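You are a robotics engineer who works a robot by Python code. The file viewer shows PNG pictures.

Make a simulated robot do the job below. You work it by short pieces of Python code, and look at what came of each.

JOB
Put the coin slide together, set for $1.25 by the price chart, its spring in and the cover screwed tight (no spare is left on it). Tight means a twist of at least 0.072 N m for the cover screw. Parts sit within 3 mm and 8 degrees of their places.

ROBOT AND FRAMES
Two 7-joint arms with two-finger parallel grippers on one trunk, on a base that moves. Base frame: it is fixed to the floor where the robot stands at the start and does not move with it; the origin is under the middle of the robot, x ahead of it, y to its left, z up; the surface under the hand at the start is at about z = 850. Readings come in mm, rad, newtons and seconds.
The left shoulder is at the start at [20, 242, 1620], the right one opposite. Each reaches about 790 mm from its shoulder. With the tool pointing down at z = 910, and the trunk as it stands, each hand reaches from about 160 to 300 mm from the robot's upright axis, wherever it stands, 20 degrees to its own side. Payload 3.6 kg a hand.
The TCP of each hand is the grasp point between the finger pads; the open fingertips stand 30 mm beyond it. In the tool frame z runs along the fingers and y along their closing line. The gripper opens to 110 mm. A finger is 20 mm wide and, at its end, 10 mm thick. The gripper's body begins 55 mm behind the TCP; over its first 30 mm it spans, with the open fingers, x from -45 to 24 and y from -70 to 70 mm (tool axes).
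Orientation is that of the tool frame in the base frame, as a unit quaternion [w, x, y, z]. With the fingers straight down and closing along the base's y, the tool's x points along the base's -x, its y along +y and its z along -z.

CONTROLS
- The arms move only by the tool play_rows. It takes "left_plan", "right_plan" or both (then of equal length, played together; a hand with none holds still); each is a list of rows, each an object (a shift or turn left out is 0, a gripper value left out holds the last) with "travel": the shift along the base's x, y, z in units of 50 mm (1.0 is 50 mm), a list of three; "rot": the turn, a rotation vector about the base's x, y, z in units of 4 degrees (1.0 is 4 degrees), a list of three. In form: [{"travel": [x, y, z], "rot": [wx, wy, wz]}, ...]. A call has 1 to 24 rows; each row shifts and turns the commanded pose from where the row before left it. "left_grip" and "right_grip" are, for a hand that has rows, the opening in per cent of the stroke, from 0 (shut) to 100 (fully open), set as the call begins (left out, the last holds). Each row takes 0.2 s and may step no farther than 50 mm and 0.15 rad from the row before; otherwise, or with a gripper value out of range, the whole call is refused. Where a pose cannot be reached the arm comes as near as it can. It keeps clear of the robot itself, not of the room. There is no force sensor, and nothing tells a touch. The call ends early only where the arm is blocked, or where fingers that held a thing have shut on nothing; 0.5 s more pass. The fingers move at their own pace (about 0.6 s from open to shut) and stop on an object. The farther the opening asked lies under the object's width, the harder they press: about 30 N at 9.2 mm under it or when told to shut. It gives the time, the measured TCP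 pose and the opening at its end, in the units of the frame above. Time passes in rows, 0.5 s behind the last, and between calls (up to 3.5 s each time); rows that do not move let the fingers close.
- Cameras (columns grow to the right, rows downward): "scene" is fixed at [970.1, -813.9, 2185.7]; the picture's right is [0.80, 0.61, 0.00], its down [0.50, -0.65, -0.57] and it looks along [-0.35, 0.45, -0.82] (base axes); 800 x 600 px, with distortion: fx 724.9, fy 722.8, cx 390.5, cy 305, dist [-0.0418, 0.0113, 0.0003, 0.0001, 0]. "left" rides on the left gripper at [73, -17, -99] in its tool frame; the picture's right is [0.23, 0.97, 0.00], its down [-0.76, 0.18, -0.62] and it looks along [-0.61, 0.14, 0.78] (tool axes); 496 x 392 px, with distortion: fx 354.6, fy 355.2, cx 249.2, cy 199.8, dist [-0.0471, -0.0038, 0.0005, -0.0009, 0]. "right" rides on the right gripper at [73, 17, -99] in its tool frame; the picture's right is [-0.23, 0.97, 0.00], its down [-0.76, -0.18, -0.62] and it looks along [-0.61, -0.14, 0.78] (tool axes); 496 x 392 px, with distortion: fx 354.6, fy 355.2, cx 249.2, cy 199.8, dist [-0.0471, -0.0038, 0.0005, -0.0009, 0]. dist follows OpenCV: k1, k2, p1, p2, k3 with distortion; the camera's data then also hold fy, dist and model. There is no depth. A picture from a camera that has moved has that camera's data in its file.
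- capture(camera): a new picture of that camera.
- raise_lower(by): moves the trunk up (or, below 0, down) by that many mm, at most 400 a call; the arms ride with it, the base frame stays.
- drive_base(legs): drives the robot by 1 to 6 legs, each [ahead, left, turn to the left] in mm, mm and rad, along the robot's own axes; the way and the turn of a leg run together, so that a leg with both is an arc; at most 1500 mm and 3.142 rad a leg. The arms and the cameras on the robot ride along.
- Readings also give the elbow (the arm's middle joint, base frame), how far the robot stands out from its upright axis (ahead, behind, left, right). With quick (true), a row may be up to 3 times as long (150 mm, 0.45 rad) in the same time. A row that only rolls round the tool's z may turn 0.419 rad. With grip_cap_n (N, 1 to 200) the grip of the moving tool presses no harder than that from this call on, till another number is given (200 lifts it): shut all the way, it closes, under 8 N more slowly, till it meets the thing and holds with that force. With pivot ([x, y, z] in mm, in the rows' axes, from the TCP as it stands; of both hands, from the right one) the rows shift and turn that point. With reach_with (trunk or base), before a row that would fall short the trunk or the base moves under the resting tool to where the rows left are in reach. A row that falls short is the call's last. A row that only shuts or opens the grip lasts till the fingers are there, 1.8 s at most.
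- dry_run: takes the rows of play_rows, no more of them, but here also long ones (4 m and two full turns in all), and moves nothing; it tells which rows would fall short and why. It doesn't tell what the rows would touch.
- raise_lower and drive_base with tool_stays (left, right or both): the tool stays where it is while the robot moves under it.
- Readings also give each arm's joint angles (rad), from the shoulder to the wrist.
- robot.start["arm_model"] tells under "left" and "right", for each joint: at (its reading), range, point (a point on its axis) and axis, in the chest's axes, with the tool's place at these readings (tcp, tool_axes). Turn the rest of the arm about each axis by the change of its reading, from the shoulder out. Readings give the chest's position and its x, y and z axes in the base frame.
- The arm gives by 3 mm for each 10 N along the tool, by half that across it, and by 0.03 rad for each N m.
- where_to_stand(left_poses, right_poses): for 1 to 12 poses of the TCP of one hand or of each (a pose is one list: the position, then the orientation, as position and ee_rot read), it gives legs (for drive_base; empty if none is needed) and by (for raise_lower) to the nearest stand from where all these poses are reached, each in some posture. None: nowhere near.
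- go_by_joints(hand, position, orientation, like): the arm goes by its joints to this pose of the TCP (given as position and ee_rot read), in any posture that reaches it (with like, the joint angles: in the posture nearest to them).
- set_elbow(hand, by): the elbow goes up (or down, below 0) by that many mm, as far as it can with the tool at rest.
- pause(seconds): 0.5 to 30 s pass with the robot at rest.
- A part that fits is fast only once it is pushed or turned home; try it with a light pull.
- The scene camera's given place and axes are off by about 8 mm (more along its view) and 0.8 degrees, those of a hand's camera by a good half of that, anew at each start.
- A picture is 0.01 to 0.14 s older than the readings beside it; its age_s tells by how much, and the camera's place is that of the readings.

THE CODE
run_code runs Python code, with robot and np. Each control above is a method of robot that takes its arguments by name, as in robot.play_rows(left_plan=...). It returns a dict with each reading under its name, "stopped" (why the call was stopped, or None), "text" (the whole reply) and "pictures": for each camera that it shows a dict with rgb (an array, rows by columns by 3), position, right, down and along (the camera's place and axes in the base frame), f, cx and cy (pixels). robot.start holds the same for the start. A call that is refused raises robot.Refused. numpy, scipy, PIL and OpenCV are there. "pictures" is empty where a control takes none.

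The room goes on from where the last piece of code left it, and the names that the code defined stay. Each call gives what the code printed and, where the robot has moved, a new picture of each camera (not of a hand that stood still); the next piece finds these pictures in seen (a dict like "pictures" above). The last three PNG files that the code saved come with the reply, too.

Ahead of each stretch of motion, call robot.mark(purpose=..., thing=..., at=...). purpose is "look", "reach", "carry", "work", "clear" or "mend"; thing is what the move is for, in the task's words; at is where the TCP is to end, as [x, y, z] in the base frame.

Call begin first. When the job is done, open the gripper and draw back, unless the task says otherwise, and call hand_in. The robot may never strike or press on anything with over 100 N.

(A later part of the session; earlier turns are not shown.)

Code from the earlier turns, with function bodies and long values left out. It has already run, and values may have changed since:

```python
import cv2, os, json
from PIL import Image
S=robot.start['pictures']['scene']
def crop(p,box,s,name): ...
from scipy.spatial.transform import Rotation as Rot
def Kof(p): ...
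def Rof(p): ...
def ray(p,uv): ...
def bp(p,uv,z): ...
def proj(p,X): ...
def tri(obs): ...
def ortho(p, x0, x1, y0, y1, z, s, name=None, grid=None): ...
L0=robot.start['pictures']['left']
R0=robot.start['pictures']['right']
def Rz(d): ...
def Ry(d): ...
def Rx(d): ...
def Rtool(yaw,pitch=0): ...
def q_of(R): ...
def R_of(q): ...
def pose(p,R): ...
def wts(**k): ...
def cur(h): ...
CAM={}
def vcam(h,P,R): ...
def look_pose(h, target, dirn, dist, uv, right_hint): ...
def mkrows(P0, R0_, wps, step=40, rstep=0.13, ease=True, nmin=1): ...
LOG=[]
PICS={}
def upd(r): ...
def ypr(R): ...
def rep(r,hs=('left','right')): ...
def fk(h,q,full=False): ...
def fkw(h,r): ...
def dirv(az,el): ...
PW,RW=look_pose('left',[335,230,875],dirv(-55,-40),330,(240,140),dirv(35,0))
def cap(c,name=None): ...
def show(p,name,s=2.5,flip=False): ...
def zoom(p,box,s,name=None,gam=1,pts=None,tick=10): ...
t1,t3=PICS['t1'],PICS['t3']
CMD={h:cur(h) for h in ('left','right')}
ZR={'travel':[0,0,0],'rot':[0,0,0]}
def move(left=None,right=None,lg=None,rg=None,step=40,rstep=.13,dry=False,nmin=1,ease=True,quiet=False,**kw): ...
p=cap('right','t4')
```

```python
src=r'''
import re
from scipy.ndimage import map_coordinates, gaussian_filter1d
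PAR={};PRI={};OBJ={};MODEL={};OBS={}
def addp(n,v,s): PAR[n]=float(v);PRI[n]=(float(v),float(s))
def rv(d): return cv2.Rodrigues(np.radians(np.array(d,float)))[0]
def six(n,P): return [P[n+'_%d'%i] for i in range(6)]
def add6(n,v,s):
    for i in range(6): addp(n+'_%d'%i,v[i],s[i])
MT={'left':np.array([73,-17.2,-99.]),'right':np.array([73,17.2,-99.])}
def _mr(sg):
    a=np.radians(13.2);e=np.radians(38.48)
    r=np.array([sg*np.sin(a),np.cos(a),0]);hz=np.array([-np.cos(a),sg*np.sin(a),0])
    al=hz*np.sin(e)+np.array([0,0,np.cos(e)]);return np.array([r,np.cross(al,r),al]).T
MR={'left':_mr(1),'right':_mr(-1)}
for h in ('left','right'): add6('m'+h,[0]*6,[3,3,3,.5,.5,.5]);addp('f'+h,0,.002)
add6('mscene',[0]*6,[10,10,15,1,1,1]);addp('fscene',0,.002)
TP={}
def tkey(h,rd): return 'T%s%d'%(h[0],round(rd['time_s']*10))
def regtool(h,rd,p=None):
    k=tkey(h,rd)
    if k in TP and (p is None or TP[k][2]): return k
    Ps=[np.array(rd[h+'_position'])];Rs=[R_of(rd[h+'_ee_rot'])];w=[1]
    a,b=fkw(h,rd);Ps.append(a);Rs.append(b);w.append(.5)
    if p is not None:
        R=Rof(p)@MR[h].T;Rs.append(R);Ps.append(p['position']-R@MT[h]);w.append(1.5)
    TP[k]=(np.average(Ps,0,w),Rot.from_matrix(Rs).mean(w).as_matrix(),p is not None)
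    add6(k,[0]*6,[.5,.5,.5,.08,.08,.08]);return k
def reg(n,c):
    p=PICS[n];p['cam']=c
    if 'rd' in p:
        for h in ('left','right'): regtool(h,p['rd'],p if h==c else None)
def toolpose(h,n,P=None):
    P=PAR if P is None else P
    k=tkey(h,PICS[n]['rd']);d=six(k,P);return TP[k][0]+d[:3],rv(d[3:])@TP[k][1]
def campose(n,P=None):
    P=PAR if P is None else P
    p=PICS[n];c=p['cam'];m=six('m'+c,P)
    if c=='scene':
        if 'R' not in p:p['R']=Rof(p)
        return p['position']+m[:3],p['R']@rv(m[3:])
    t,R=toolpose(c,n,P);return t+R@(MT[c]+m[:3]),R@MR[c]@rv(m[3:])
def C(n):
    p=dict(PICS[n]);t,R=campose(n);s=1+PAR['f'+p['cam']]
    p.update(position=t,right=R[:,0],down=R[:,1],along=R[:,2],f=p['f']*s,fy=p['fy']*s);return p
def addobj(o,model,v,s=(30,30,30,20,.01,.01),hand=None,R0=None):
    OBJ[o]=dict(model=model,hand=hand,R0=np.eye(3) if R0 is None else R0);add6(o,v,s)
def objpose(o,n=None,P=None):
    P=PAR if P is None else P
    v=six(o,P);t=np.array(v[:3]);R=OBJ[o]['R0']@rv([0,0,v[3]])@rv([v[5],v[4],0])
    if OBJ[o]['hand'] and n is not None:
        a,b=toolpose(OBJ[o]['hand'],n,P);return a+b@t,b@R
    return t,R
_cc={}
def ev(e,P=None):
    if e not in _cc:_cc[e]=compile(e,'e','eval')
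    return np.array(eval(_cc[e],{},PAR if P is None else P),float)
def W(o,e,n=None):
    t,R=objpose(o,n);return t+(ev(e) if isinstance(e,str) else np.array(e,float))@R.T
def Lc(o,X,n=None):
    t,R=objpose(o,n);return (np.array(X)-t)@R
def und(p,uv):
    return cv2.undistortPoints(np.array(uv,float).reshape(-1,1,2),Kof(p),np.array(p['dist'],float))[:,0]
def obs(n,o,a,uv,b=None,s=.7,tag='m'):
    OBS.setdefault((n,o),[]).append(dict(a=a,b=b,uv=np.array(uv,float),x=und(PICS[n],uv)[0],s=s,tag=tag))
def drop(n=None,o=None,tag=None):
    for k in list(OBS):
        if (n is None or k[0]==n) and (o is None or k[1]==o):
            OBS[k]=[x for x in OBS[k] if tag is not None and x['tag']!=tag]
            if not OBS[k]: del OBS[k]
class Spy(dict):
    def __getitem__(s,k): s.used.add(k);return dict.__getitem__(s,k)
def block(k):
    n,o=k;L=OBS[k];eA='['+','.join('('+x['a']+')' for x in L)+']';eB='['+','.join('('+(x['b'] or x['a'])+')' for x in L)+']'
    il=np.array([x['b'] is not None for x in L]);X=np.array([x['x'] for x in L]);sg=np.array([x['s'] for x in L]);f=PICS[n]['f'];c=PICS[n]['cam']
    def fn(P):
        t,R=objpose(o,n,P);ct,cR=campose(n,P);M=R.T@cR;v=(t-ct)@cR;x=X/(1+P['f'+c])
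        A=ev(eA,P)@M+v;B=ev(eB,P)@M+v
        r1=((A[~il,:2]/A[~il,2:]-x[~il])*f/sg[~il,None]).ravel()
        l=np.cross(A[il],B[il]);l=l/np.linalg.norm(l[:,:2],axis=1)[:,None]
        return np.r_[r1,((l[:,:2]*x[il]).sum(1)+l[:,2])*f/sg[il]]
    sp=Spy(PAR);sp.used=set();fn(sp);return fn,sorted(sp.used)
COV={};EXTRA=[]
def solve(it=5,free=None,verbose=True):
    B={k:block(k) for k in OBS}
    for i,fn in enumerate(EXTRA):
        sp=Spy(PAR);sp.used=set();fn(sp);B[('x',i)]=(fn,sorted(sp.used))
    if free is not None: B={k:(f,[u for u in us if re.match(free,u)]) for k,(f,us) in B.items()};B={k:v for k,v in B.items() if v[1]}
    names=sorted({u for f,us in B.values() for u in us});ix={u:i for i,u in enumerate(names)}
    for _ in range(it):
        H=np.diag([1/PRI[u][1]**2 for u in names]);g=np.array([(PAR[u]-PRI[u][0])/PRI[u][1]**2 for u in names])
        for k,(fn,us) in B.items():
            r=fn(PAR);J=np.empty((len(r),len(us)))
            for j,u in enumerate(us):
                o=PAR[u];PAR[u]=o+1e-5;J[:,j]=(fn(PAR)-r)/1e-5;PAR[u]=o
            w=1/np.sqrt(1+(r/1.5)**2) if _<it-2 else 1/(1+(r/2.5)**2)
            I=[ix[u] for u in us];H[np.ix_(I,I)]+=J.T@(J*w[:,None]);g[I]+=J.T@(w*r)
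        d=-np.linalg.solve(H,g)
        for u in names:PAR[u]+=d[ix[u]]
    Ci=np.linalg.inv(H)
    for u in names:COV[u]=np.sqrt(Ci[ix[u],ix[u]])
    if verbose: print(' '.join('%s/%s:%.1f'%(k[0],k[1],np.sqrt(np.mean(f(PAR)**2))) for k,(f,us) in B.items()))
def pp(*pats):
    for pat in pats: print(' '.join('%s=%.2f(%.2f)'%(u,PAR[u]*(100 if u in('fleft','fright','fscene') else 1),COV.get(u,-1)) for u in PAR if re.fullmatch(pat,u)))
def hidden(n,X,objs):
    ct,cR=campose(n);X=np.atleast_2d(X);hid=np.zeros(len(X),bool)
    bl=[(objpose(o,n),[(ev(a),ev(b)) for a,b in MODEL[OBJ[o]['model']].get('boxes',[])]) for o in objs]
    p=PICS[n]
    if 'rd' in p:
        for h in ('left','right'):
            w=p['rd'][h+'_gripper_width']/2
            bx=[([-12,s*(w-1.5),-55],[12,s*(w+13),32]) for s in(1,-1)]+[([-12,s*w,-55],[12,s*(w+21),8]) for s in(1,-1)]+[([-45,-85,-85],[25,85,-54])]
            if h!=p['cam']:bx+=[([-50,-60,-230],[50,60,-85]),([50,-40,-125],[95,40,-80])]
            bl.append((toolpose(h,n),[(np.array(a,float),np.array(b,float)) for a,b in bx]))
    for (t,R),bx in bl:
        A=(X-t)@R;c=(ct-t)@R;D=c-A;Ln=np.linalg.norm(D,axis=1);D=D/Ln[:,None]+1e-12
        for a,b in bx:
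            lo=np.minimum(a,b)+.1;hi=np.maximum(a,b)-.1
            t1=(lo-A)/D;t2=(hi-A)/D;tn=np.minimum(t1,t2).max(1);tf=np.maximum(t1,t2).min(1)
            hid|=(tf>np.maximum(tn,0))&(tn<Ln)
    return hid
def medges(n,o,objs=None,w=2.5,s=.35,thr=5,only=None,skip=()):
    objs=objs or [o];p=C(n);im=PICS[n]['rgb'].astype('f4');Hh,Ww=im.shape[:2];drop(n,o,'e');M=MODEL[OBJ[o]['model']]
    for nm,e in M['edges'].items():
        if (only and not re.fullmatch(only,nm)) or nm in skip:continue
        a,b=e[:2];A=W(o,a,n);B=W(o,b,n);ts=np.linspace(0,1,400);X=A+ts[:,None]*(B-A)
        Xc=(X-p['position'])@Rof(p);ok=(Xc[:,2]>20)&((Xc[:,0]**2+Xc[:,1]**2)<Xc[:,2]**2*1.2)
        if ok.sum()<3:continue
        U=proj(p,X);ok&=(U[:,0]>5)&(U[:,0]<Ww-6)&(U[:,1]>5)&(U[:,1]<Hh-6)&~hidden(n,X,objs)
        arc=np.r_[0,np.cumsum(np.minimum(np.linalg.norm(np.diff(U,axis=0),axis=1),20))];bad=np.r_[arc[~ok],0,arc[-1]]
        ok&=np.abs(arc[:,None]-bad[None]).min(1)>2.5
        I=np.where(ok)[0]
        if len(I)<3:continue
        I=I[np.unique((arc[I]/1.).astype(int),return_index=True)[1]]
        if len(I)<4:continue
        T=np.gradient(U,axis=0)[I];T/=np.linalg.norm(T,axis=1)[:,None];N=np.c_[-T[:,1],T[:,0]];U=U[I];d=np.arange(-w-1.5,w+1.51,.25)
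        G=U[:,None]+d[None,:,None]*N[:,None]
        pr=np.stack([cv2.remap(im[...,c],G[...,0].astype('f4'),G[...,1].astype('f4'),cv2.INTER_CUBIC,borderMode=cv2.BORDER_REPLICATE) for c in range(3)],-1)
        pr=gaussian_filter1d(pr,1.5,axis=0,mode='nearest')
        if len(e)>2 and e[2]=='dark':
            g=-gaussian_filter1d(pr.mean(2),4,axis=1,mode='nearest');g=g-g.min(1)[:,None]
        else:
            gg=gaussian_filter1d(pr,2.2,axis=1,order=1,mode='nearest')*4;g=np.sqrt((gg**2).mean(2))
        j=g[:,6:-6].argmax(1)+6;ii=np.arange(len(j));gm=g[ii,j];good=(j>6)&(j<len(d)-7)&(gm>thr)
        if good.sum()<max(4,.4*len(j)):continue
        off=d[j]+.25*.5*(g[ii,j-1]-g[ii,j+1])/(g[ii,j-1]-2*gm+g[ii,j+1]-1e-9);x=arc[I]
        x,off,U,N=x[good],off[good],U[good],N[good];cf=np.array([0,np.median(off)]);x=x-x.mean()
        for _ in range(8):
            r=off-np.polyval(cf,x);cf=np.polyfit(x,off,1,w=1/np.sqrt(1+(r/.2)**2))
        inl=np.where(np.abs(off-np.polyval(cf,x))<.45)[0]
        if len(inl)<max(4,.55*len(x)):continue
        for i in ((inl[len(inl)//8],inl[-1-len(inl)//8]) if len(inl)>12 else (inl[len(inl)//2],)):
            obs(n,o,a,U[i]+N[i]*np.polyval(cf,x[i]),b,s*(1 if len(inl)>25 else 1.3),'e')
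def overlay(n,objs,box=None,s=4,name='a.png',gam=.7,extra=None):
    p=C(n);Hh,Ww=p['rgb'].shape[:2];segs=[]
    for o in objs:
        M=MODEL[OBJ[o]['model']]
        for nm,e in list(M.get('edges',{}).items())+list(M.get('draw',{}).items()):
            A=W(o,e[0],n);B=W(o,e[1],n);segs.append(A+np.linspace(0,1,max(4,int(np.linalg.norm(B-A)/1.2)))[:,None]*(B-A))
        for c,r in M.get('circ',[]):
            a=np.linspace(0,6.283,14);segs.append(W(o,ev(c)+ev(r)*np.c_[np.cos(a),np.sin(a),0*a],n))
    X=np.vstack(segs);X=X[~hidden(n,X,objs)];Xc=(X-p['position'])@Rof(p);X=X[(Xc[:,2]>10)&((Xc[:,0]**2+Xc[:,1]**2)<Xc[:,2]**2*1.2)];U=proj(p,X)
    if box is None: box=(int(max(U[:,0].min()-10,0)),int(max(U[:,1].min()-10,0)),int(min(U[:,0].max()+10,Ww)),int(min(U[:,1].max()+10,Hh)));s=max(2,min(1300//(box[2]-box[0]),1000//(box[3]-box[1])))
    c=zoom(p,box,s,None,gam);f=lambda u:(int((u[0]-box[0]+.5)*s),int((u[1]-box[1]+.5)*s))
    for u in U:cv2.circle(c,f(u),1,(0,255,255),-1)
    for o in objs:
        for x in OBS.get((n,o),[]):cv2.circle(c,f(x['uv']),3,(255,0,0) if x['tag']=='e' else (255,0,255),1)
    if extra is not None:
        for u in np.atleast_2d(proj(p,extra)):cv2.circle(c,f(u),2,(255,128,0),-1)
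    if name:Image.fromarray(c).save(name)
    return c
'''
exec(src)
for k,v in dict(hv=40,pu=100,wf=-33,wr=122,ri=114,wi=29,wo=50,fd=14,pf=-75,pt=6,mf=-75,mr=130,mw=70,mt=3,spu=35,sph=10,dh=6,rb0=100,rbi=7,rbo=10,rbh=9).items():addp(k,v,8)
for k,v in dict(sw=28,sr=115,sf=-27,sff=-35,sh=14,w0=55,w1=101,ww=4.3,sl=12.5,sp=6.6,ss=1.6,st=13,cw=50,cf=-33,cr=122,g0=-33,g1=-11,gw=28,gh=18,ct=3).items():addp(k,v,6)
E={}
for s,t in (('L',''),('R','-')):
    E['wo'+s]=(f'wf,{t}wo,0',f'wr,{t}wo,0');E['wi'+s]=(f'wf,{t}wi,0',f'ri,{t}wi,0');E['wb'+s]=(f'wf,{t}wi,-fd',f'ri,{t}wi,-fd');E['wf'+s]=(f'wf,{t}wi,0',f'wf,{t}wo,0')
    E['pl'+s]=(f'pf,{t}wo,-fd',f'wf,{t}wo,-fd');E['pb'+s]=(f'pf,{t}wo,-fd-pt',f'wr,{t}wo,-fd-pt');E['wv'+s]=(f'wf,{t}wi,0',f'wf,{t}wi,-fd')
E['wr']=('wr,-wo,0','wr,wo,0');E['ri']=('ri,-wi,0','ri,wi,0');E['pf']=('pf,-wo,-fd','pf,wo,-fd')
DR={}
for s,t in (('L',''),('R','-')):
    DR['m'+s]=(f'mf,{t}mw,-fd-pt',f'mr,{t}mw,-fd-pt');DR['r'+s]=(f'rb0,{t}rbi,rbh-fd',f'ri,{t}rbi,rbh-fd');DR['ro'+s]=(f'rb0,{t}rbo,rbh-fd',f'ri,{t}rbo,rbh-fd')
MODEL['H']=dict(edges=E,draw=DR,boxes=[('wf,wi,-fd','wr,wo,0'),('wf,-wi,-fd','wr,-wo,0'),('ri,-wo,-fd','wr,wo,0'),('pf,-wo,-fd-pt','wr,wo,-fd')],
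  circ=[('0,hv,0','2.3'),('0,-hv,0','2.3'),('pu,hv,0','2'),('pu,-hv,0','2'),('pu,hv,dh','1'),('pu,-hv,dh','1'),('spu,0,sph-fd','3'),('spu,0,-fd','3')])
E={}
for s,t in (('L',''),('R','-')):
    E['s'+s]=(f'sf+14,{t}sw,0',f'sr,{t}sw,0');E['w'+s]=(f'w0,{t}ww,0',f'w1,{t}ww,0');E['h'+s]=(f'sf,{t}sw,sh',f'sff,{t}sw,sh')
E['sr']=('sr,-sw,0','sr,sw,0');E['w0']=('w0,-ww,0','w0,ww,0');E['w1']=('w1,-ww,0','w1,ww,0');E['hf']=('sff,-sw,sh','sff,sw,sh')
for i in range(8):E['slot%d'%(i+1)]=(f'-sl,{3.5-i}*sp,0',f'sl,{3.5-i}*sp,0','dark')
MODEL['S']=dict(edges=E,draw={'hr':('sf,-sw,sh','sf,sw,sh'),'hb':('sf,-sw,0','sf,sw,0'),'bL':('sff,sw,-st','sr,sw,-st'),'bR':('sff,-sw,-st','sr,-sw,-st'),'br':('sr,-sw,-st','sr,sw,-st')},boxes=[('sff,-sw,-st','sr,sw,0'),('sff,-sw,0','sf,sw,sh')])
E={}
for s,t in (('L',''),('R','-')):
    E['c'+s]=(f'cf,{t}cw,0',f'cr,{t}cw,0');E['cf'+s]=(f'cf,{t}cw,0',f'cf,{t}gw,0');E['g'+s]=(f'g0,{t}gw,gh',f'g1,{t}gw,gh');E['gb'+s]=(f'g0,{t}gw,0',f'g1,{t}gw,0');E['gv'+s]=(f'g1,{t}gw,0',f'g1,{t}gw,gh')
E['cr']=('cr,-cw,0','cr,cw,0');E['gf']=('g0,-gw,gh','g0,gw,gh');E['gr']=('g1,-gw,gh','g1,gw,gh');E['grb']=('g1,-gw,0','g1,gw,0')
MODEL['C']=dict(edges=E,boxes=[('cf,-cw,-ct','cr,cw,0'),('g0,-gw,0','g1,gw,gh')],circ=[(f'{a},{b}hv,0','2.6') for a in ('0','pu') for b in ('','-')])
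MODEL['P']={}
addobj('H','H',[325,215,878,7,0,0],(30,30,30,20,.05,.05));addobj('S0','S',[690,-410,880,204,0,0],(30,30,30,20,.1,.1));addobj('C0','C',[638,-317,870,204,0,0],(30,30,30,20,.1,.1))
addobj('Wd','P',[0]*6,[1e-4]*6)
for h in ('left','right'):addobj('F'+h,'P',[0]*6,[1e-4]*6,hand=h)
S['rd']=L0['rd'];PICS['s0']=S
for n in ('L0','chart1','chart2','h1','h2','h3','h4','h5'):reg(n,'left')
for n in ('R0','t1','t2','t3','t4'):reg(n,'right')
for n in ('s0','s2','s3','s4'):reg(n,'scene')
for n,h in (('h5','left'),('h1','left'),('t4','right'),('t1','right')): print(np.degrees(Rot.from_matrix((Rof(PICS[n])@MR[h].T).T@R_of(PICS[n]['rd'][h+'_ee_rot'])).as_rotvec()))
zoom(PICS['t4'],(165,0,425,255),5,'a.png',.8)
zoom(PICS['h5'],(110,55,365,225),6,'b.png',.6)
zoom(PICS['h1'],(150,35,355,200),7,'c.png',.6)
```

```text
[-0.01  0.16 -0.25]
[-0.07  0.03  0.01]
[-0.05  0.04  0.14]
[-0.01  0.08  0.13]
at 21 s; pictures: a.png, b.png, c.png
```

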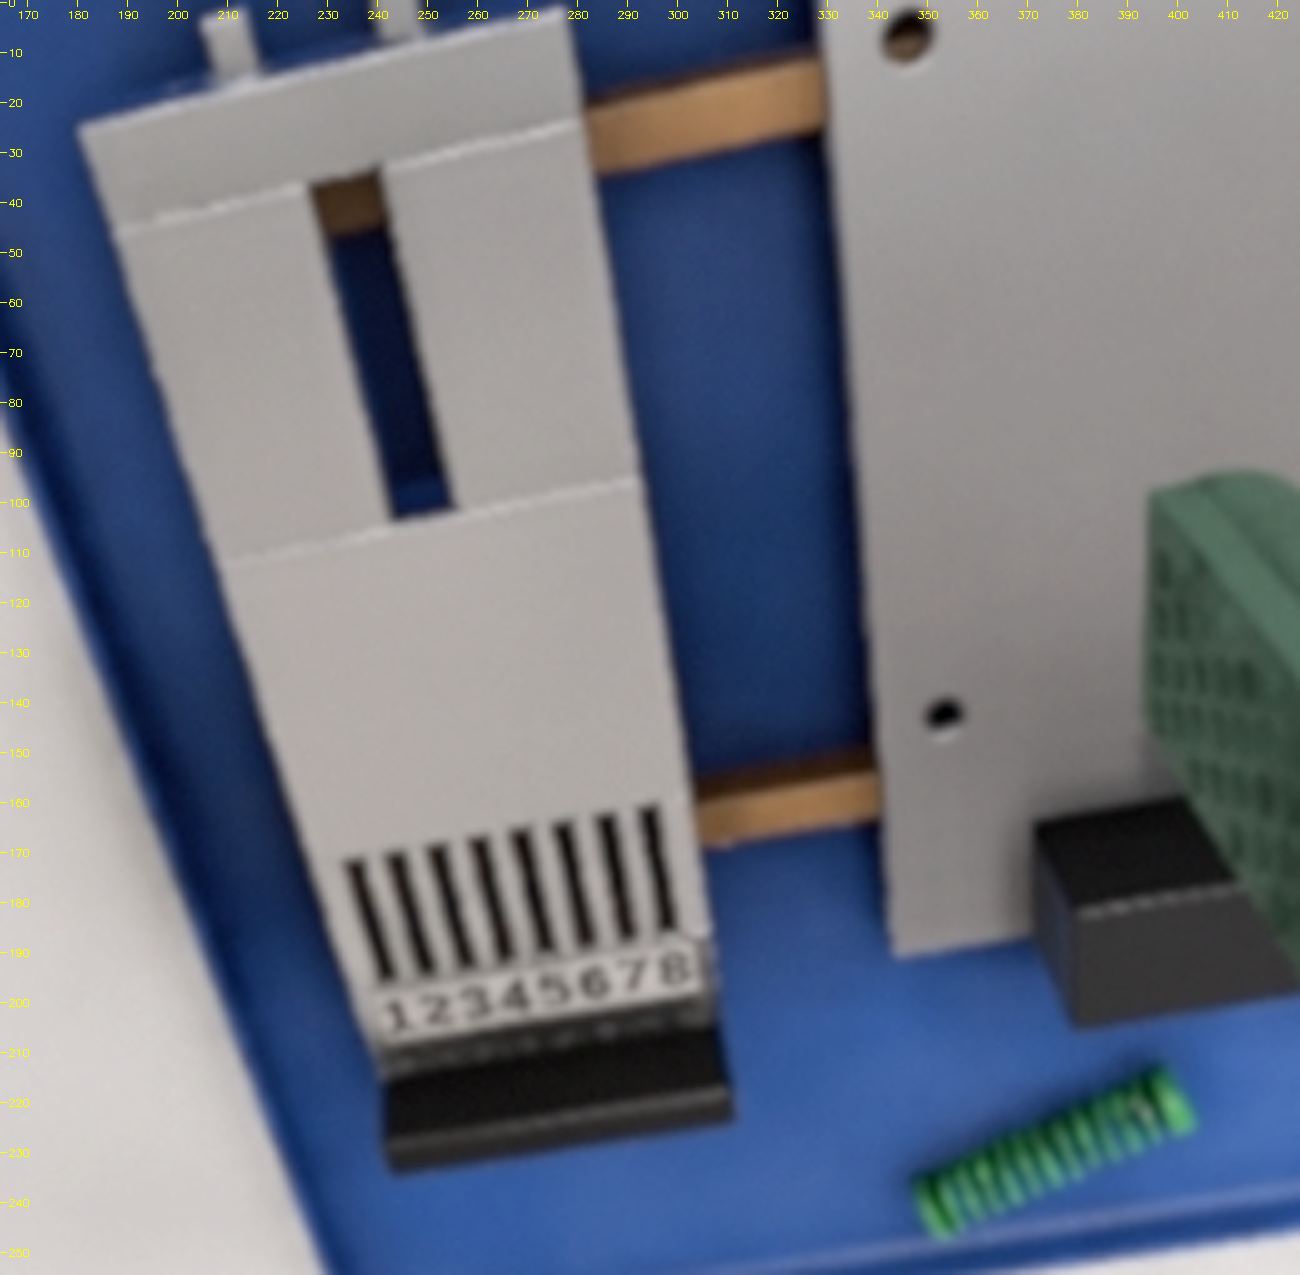

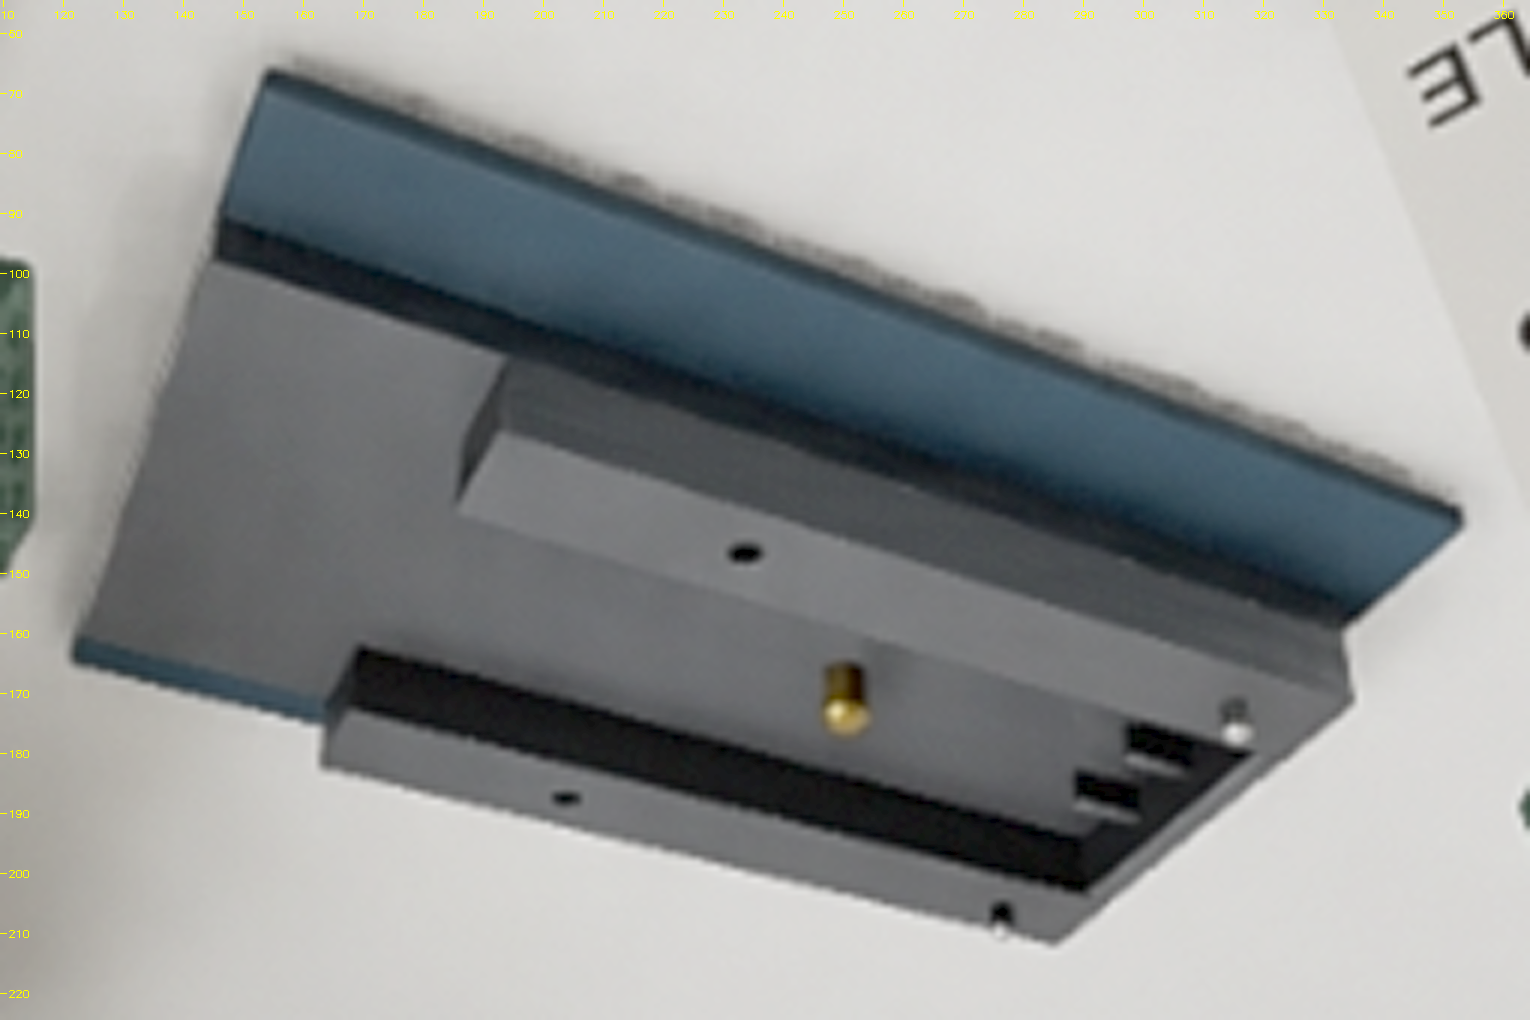

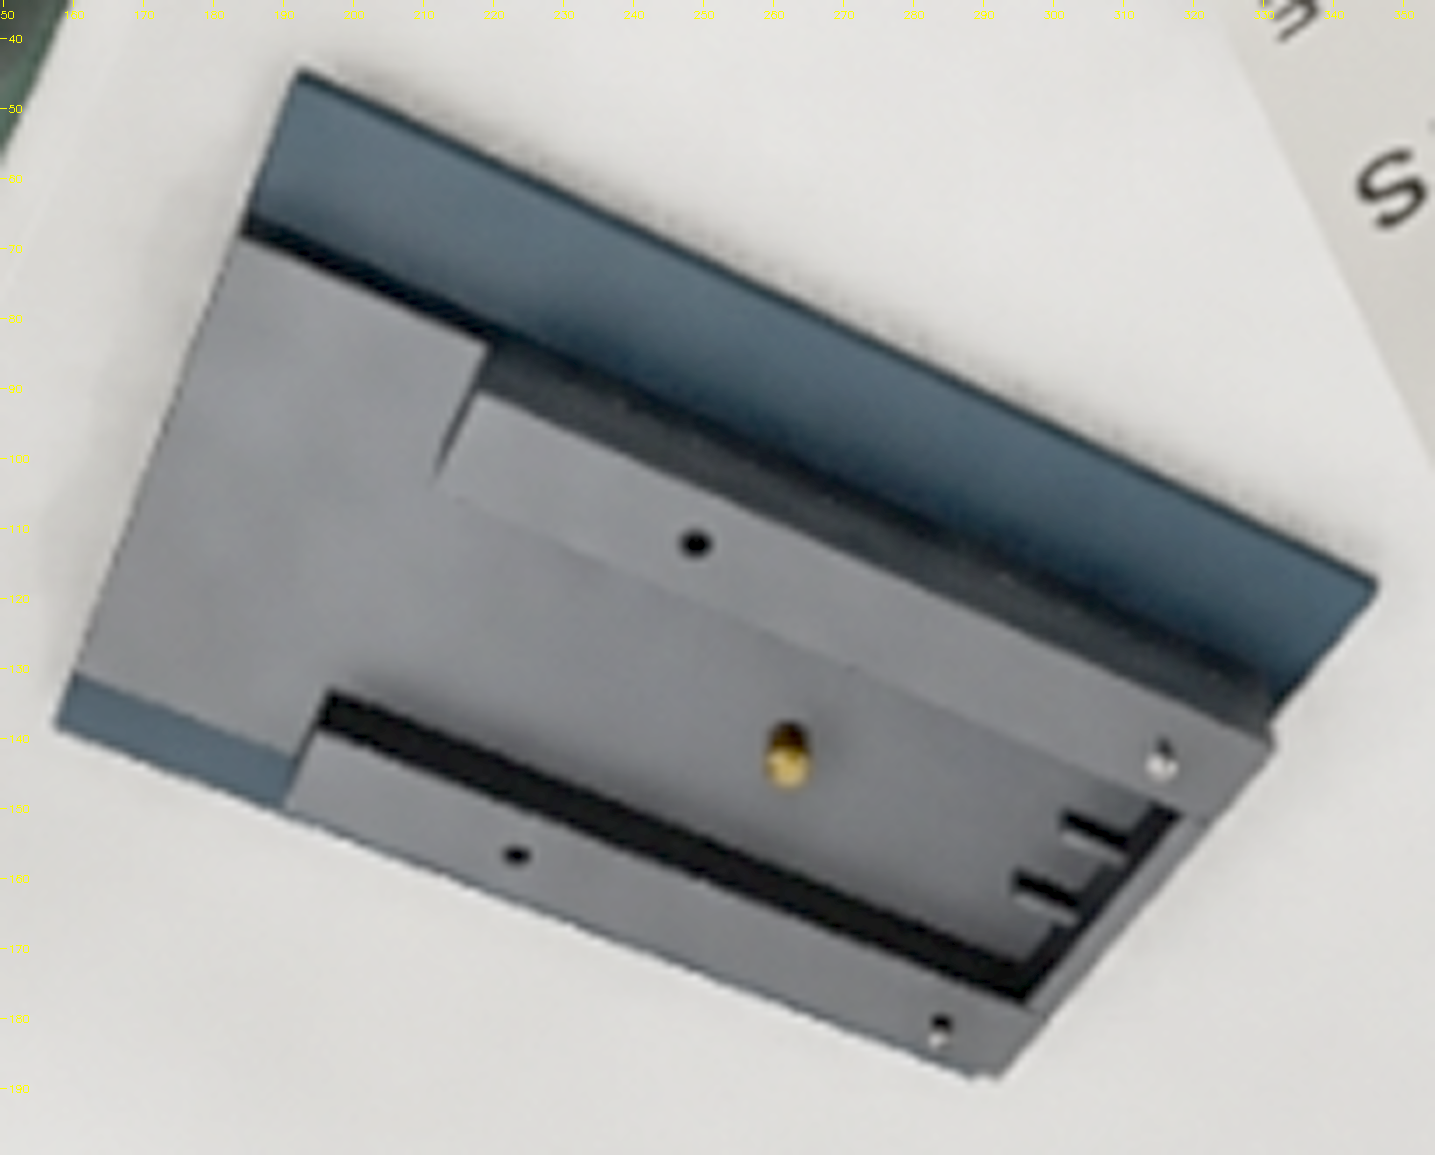

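```python
def zobs(n,o,org,s,d,sg=.8):
    for e,(X,Y) in d.items(): obs(n,o,e,(org[0]+X/s-.5,org[1]+Y/s-.5),s=sg)
zobs('h5','H',(110,55),6,{'0,hv,0':(745,553),'0,-hv,0':(566,798),'wf,wo,0':(501,428),'wf,wi,0':(456,508),'wf,-wi,0':(346,706),'wf,-wi,-fd':(358,646),'wf,-wo,0':(320,768),'wr,-wo,0':(1056,946),'wr,wo,0':(1356,700),'ri,-wi,0':(1085,894),'pf,wo,-fd':(213,259),'pf,wo,-fd-pt':(222,213),'pf,-wo,-fd':(78,635),'mf,mw,-fd-pt':(262,80),'mr,mw,-fd-pt':(1465,523),'mr,mw,-fd-pt-mt':(1462,509),'mf,-mw,-fd-pt':(69,662),'spu,0,sph-fd':(847,718),'spu,0,-fd':(845,675),'pu,hv,dh':(1238,738),'pu,hv,0':(1236,709),'pu,-hv,0':(1002,909),'rb0,rbo,rbh-fd':(1126,754),'rb0,-rbi,rbh-fd':(1076,802),'rb0,-rbi,-fd':(1076,769)})
zobs('h4','H',(125,100),6,{'0,hv,0':(716,549),'0,-hv,0':(531,808),'wf,wo,0':(482,410),'wf,wi,0':(437,493),'wf,-wi,0':(321,699),'wf,-wi,-fd':(334,642),'wf,-wo,0':(288,763),'wr,-wo,0':(1028,994),'wr,wo,0':(1326,728),'ri,-wi,0':(1057,937),'pf,wo,-fd':(221,237),'mf,-mw,-fd-pt':(52,657),'spu,0,sph-fd':(814,732),'spu,0,-fd':(813,692),'rb0,rbo,rbh-fd':(1097,786),'rb0,-rbi,rbh-fd':(1046,836)})
zobs('h1','H',(150,35),7,{'0,hv,0':(696,544),'0,-hv,0':(516,855),'wf,wo,0':(481,389),'wf,-wi,0':(318,727),'wf,-wi,-fd':(329,688),'wf,-wo,0':(283,809),'wr,wo,0':(1277,744),'ri,-wi,0':(1025,1006),'pf,wo,-fd':(239,233),'pf,-wo,-fd':(76,672),'mf,-mw,-fd-pt':(53,727),'mr,mw,-fd-pt':(1381,591),'spu,0,sph-fd':(788,770),'spu,0,-fd':(789,738),'pu,hv,dh':(1162,770),'rb0,rbo,rbh-fd':(1061,830),'rb0,-rbi,rbh-fd':(1012,891)})
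zobs('L0','H',(0,0),2.5,{'mr,-mw,-fd-pt':(790,171),'mr,mw,-fd-pt':(1075,195),'pu,hv,dh':(1053,151),'pu,-hv,dh':(883,135),'spu,0,sph-fd':(996,6)},1.2)
zobs('s0','H',(385,175),9,{'0,hv,0':(587,224),'0,-hv,0':(454,413),'mf,-mw,-fd-pt':(101,444),'mr,-mw,-fd-pt':(812,738),'mr,mw,-fd-pt':(1045,370),'spu,0,sph-fd':(647,385)})
zobs('t4','S0',(165,0),5,{'sr,sw,0':(77,129),'sr,-sw,0':(566,5),'w1,ww,0':(308,183),'w1,-ww,0':(381,165),'w0,ww,0':(393,522),'w0,-ww,0':(457,509),'sl,3.5*sp,0':(354,860),'sl,-3.5*sp,0':(650,806),'-sl,3.5*sp,0':(388,982),'-sl,-3.5*sp,0':(670,932),'sf,sw,0':(386,1080),'sf,-sw,0':(716,1024),'sf,sw,sh':(382,1143),'sf,-sw,sh':(729,1085),'sff,sw,sh':(390,1176),'sff,-sw,sh':(735,1119)})
zobs('t4','C0',(165,0),5,{'pu,hv,0':(907,39),'0,hv,0':(945,717),'cf,cw,0':(894,958),'g1,gw,0':(1032,823),'g1,gw,gh':(1076,914),'g0,gw,gh':(1073,1030)})
zobs('t3','S0',(0,0),5,{'w0,ww,0':(152,113),'w0,-ww,0':(216,121),'sl,3.5*sp,0':(99,454),'sl,-3.5*sp,0':(399,492),'-sl,3.5*sp,0':(132,600),'-sl,-3.5*sp,0':(417,634),'sf,sw,0':(124,703),'sf,sw,sh':(74,750),'sff,sw,sh':(80,790),'sf,-sw,sh':(426,793),'sf,-sw,0':(457,743)})
zobs('t3','C0',(0,0),5,{'0,hv,0':(715,510),'0,-hv,0':(1213,583),'cf,cw,0':(662,744),'cf,-cw,0':(1237,821),'g1,gw,0':(794,647),'g1,-gw,0':(1119,689),'g1,gw,gh':(763,713),'g1,-gw,gh':(1113,760),'g0,gw,gh':(763,838),'g0,-gw,gh':(1099,883)})
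zobs('s0','C0',(335,400),9,{'0,hv,0':(715,579),'0,-hv,0':(795,251),'pu,hv,0':(291,482),'pu,-hv,0':(381,160),'cr,cw,0':(190,502),'cr,-cw,0':(309,102),'cf,cw,0':(910,668),'cf,-cw,0':(1002,255)},.5)
zobs('s0','S0',(335,400),9,{'sr,sw,0':(106,872),'sr,-sw,0':(182,616),'sl,3.5*sp,0':(619,964),'sl,-3.5*sp,0':(666,757),'-sl,3.5*sp,0':(735,990),'-sl,-3.5*sp,0':(781,784),'w0,0,0':(406,805),'w1,0,0':(201,756)},.5)
for e,u in {'sl,3.5*sp,0':(83,43),'sl,-3.5*sp,0':(127,49),'-sl,3.5*sp,0':(85.5,66),'-sl,-3.5*sp,0':(128.5,71.5)}.items():obs('t1','S0',e,u,s=1.2)
obs('t1','C0','0,hv,0',(172,53),s=1);obs('t1','C0','0,-hv,0',(244.6,64.4),s=1)
obs('R0','C0','pu,hv,0',(386,229),s=1.2);obs('R0','S0','sr,sw,0',(327,254),s=1.5)
solve(8)
def summ(): pp('mleft.*|fleft','mright.*|fright','mscene.*|fscene','H_[0-3]','S0_[0-3]','C0_[0-3]','(?![TmHSCWF])[a-z0-9]+|m[frwt]')
summ()
HP=['L0','chart1','chart2','h1','h2','h3','h4','h5','s2'];TPi=['R0','t1','t2','t3','t4','s0']
for w in (3,2):
    for n in HP:medges(n,'H',w=w)
    for n in TPi:
        for o in('S0','C0'):medges(n,o,['S0','C0'],w=w,skip=['slot%d'%i for i in range(1,9)] if n=='s0' else ())
    solve(5)
summ()
overlay('h5',['H'],name='a.png');overlay('t4',['S0','C0'],name='b.png');overlay('t3',['S0','C0'],name='c.png');
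```

```text
h5/H:0.5 h4/H:0.3 h1/H:0.3 L0/H:0.5 s0/H:0.4 t4/S0:0.6 t4/C0:0.4 t3/S0:0.7 t3/C0:0.4 s0/C0:0.3 s0/S0:0.4 t1/S0:0.3 t1/C0:0.2 R0/C0:0.2 R0/S0:0.4
mleft_0=-0.03(1.95) mleft_1=1.34(1.98) mleft_2=-1.17(2.39) mleft_3=0.17(0.21) mleft_4=-0.28(0.24) mleft_5=0.27(0.24) fleft=0.00(0.00)
mright_0=-0.24(1.95) mright_1=0.03(1.88) mright_2=0.71(2.65) mright_3=-0.25(0.20) mright_4=-0.08(0.17) mright_5=-0.38(0.21) fright=0.01(0.00)
mscene_0=-4.57(7.79) mscene_1=-2.24(7.02) mscene_2=5.87(8.65) mscene_3=0.50(0.31) mscene_4=-0.48(0.29) mscene_5=-0.03(0.26) fscene=0.00(0.00)
H_0=320.91(1.33) H_1=215.55(1.46) H_2=882.39(2.41) H_3=8.68(0.32)
S0_0=694.17(2.07) S0_1=-410.89(2.12) S0_2=883.59(3.09) S0_3=203.58(0.24)
C0_0=639.83(1.69) C0_1=-316.46(2.03) C0_2=874.24(3.06) C0_3=203.78(0.26)
fleft=0.00(0.00) fright=0.01(0.00) fscene=0.00(0.00) hv=39.77(0.25) pu=94.63(0.52) wf=-44.36(0.47) wr=114.04(0.73) ri=108.34(0.88) wi=29.43(0.47) wo=49.84(0.41) fd=14.36(0.47) pf=-88.76(0.63) pt=10.85(0.59) mf=-89.02(0.68) mr=123.59(0.80) mw=74.19(0.53) mt=3.79(1.24) spu=38.60(0.52) sph=9.60(0.80) dh=7.21(0.91) rb0=93.24(1.04) rbi=8.36(1.31) rbo=9.45(1.39) rbh=7.56(1.22) sw=28.23(0.23) sr=119.66(0.68) sf=-31.59(0.44) sff=-38.77(0.69) sh=15.99(0.55) w0=63.32(0.44) w1=107.53(0.65) ww=4.39(0.20) sl=12.09(0.21) sp=6.49(0.06) ss=1.60(-1.00) st=13.00(-1.00) cw=49.96(0.38) cf=-44.17(0.55) cr=114.48(0.97) g0=-44.60(0.83) g1=-21.57(0.53) gw=27.29(0.25) gh=23.66(0.80) ct=3.00(-1.00)
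h5/H:1.0 h4/H:0.8 h1/H:0.8 L0/H:0.9 s0/H:0.5 t4/S0:0.6 t4/C0:0.6 t3/S0:0.7 t3/C0:0.4 s0/C0:0.3 s0/S0:0.3 t1/S0:0.3 t1/C0:0.5 R0/C0:0.6 R0/S0:0.6 chart1/H:0.4 chart2/H:1.4 h2/H:0.9 h3/H:1.0 s2/H:1.9 t2/S0:0.2 t2/C0:0.4
h5/H:0.6 h4/H:0.7 h1/H:0.8 L0/H:1.0 s0/H:0.5 t4/S0:0.6 t4/C0:0.6 t3/S0:0.7 t3/C0:0.4 s0/C0:0.3 s0/S0:0.3 t1/S0:0.3 t1/C0:0.5 R0/C0:0.6 R0/S0:0.6 chart1/H:0.4 chart2/H:0.7 h2/H:0.9 h3/H:0.9 s2/H:0.5 t2/S0:0.2 t2/C0:0.4
mleft_0=0.73(1.21) mleft_1=-0.00(1.00) mleft_2=-4.13(1.93) mleft_3=0.13(0.10) mleft_4=-0.18(0.11) mleft_5=0.17(0.10) fleft=-0.06(0.00)
mright_0=-1.19(1.62) mright_1=0.46(1.40) mright_2=1.43(2.37) mright_3=-0.24(0.14) mright_4=0.05(0.12) mright_5=-0.55(0.16) fright=0.04(0.00)
mscene_0=-0.07(6.12) mscene_1=1.98(5.61) mscene_2=13.21(6.66) mscene_3=0.35(0.23) mscene_4=-0.70(0.22) mscene_5=-0.13(0.17) fscene=-0.02(0.00)
H_0=320.39(0.80) H_1=215.23(0.78) H_2=884.52(1.90) H_3=8.81(0.14)
S0_0=695.18(1.63) S0_1=-409.67(1.73) S0_2=881.82(2.64) S0_3=203.87(0.18)
C0_0=640.45(1.35) C0_1=-315.02(1.64) C0_2=872.05(2.62) C0_3=203.84(0.17)
fleft=-0.06(0.00) fright=0.04(0.00) fscene=-0.02(0.00) hv=39.99(0.21) pu=95.03(0.44) wf=-44.56(0.37) wr=115.00(0.42) ri=108.35(0.41) wi=29.57(0.11) wo=49.98(0.12) fd=14.89(0.14) pf=-89.91(0.40) pt=9.64(0.21) mf=-89.47(0.56) mr=123.66(0.67) mw=74.84(0.45) mt=4.52(1.17) spu=38.80(0.50) sph=9.74(0.69) dh=6.69(0.85) rb0=93.82(0.96) rbi=8.40(1.24) rbo=9.55(1.34) rbh=7.74(1.21) sw=29.06(0.12) sr=120.22(0.48) sf=-31.96(0.38) sff=-39.73(0.34) sh=15.39(0.31) w0=63.55(0.32) w1=107.82(0.47) ww=4.31(0.07) sl=12.14(0.21) sp=6.47(0.03) ss=1.60(-1.00) st=13.00(-1.00) cw=50.00(0.16) cf=-44.56(0.37) cr=115.22(0.63) g0=-44.81(0.40) g1=-21.26(0.33) gw=27.55(0.11) gh=24.08(0.28) ct=3.00(-1.00)
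at 21 s; pictures: a.png, b.png, c.png
```

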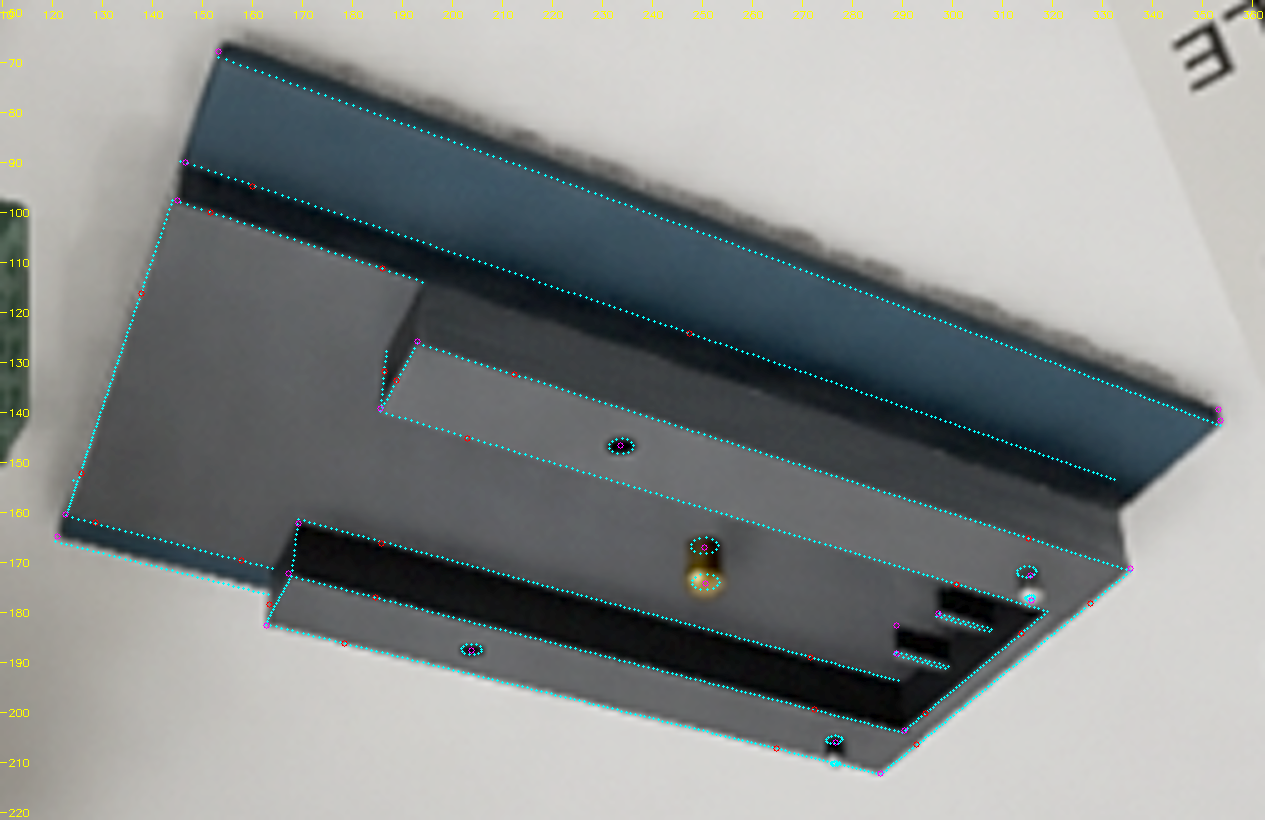

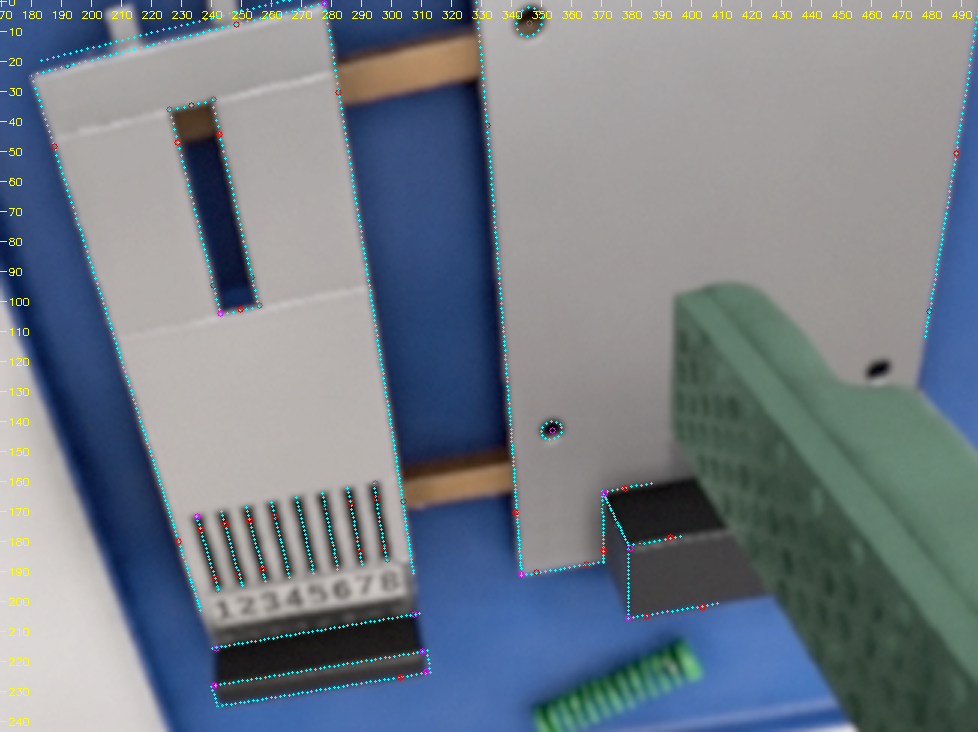

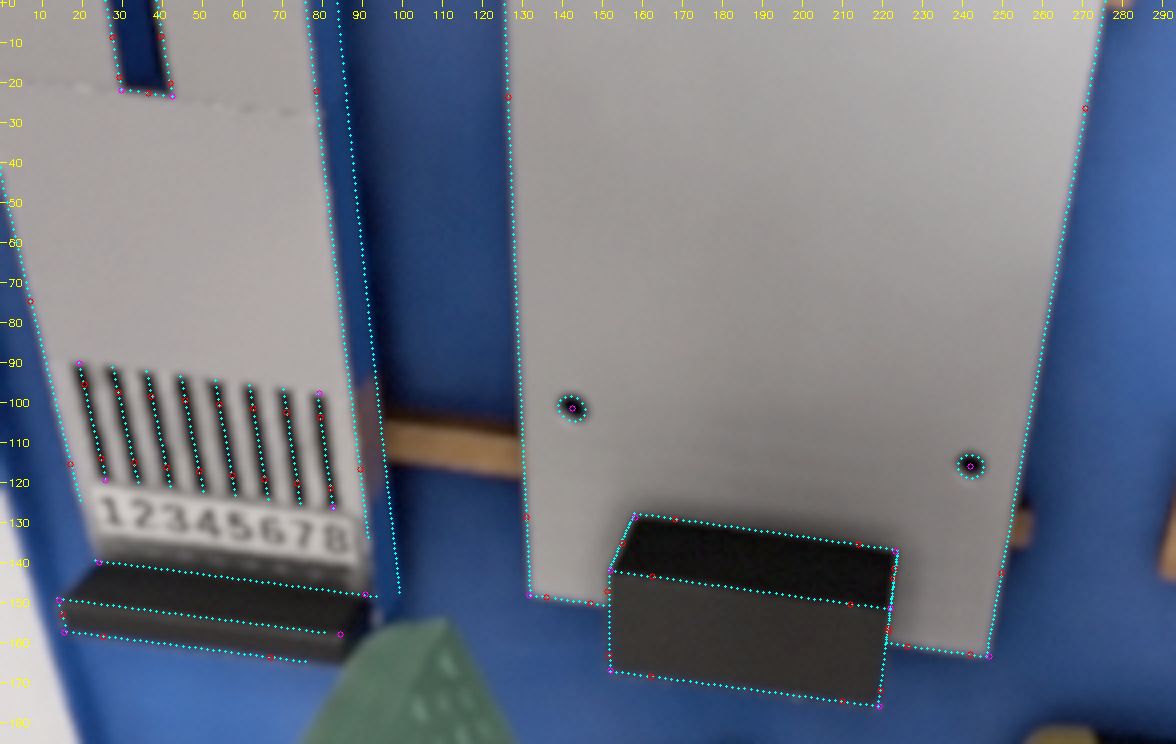

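```python
def fpts(n,h):
    t,R=toolpose(h,n);w=PICS[n]['rd'][h+'_gripper_width']/2
    return proj(C(n),[t+R@np.array([x,s*w,z]) for s in(1,-1) for x in(10,-10) for z in (30,20,10,0,-10,-20)])
a=zoom(PICS['R0'],(20,135,150,315),6,None,.6,fpts('R0','right'));b=zoom(PICS['R0'],(380,80,496,260),6,None,.6,fpts('R0','right'))
Image.fromarray(np.hstack([a,b])).save('a.png')
a=zoom(PICS['L0'],(10,80,130,260),6,None,.6,fpts('L0','left'));b=zoom(PICS['L0'],(350,135,480,315),6,None,.6,fpts('L0','left'))
Image.fromarray(np.hstack([a,b])).save('b.png')
```

```text
at 21 s; pictures: a.png, b.png
```

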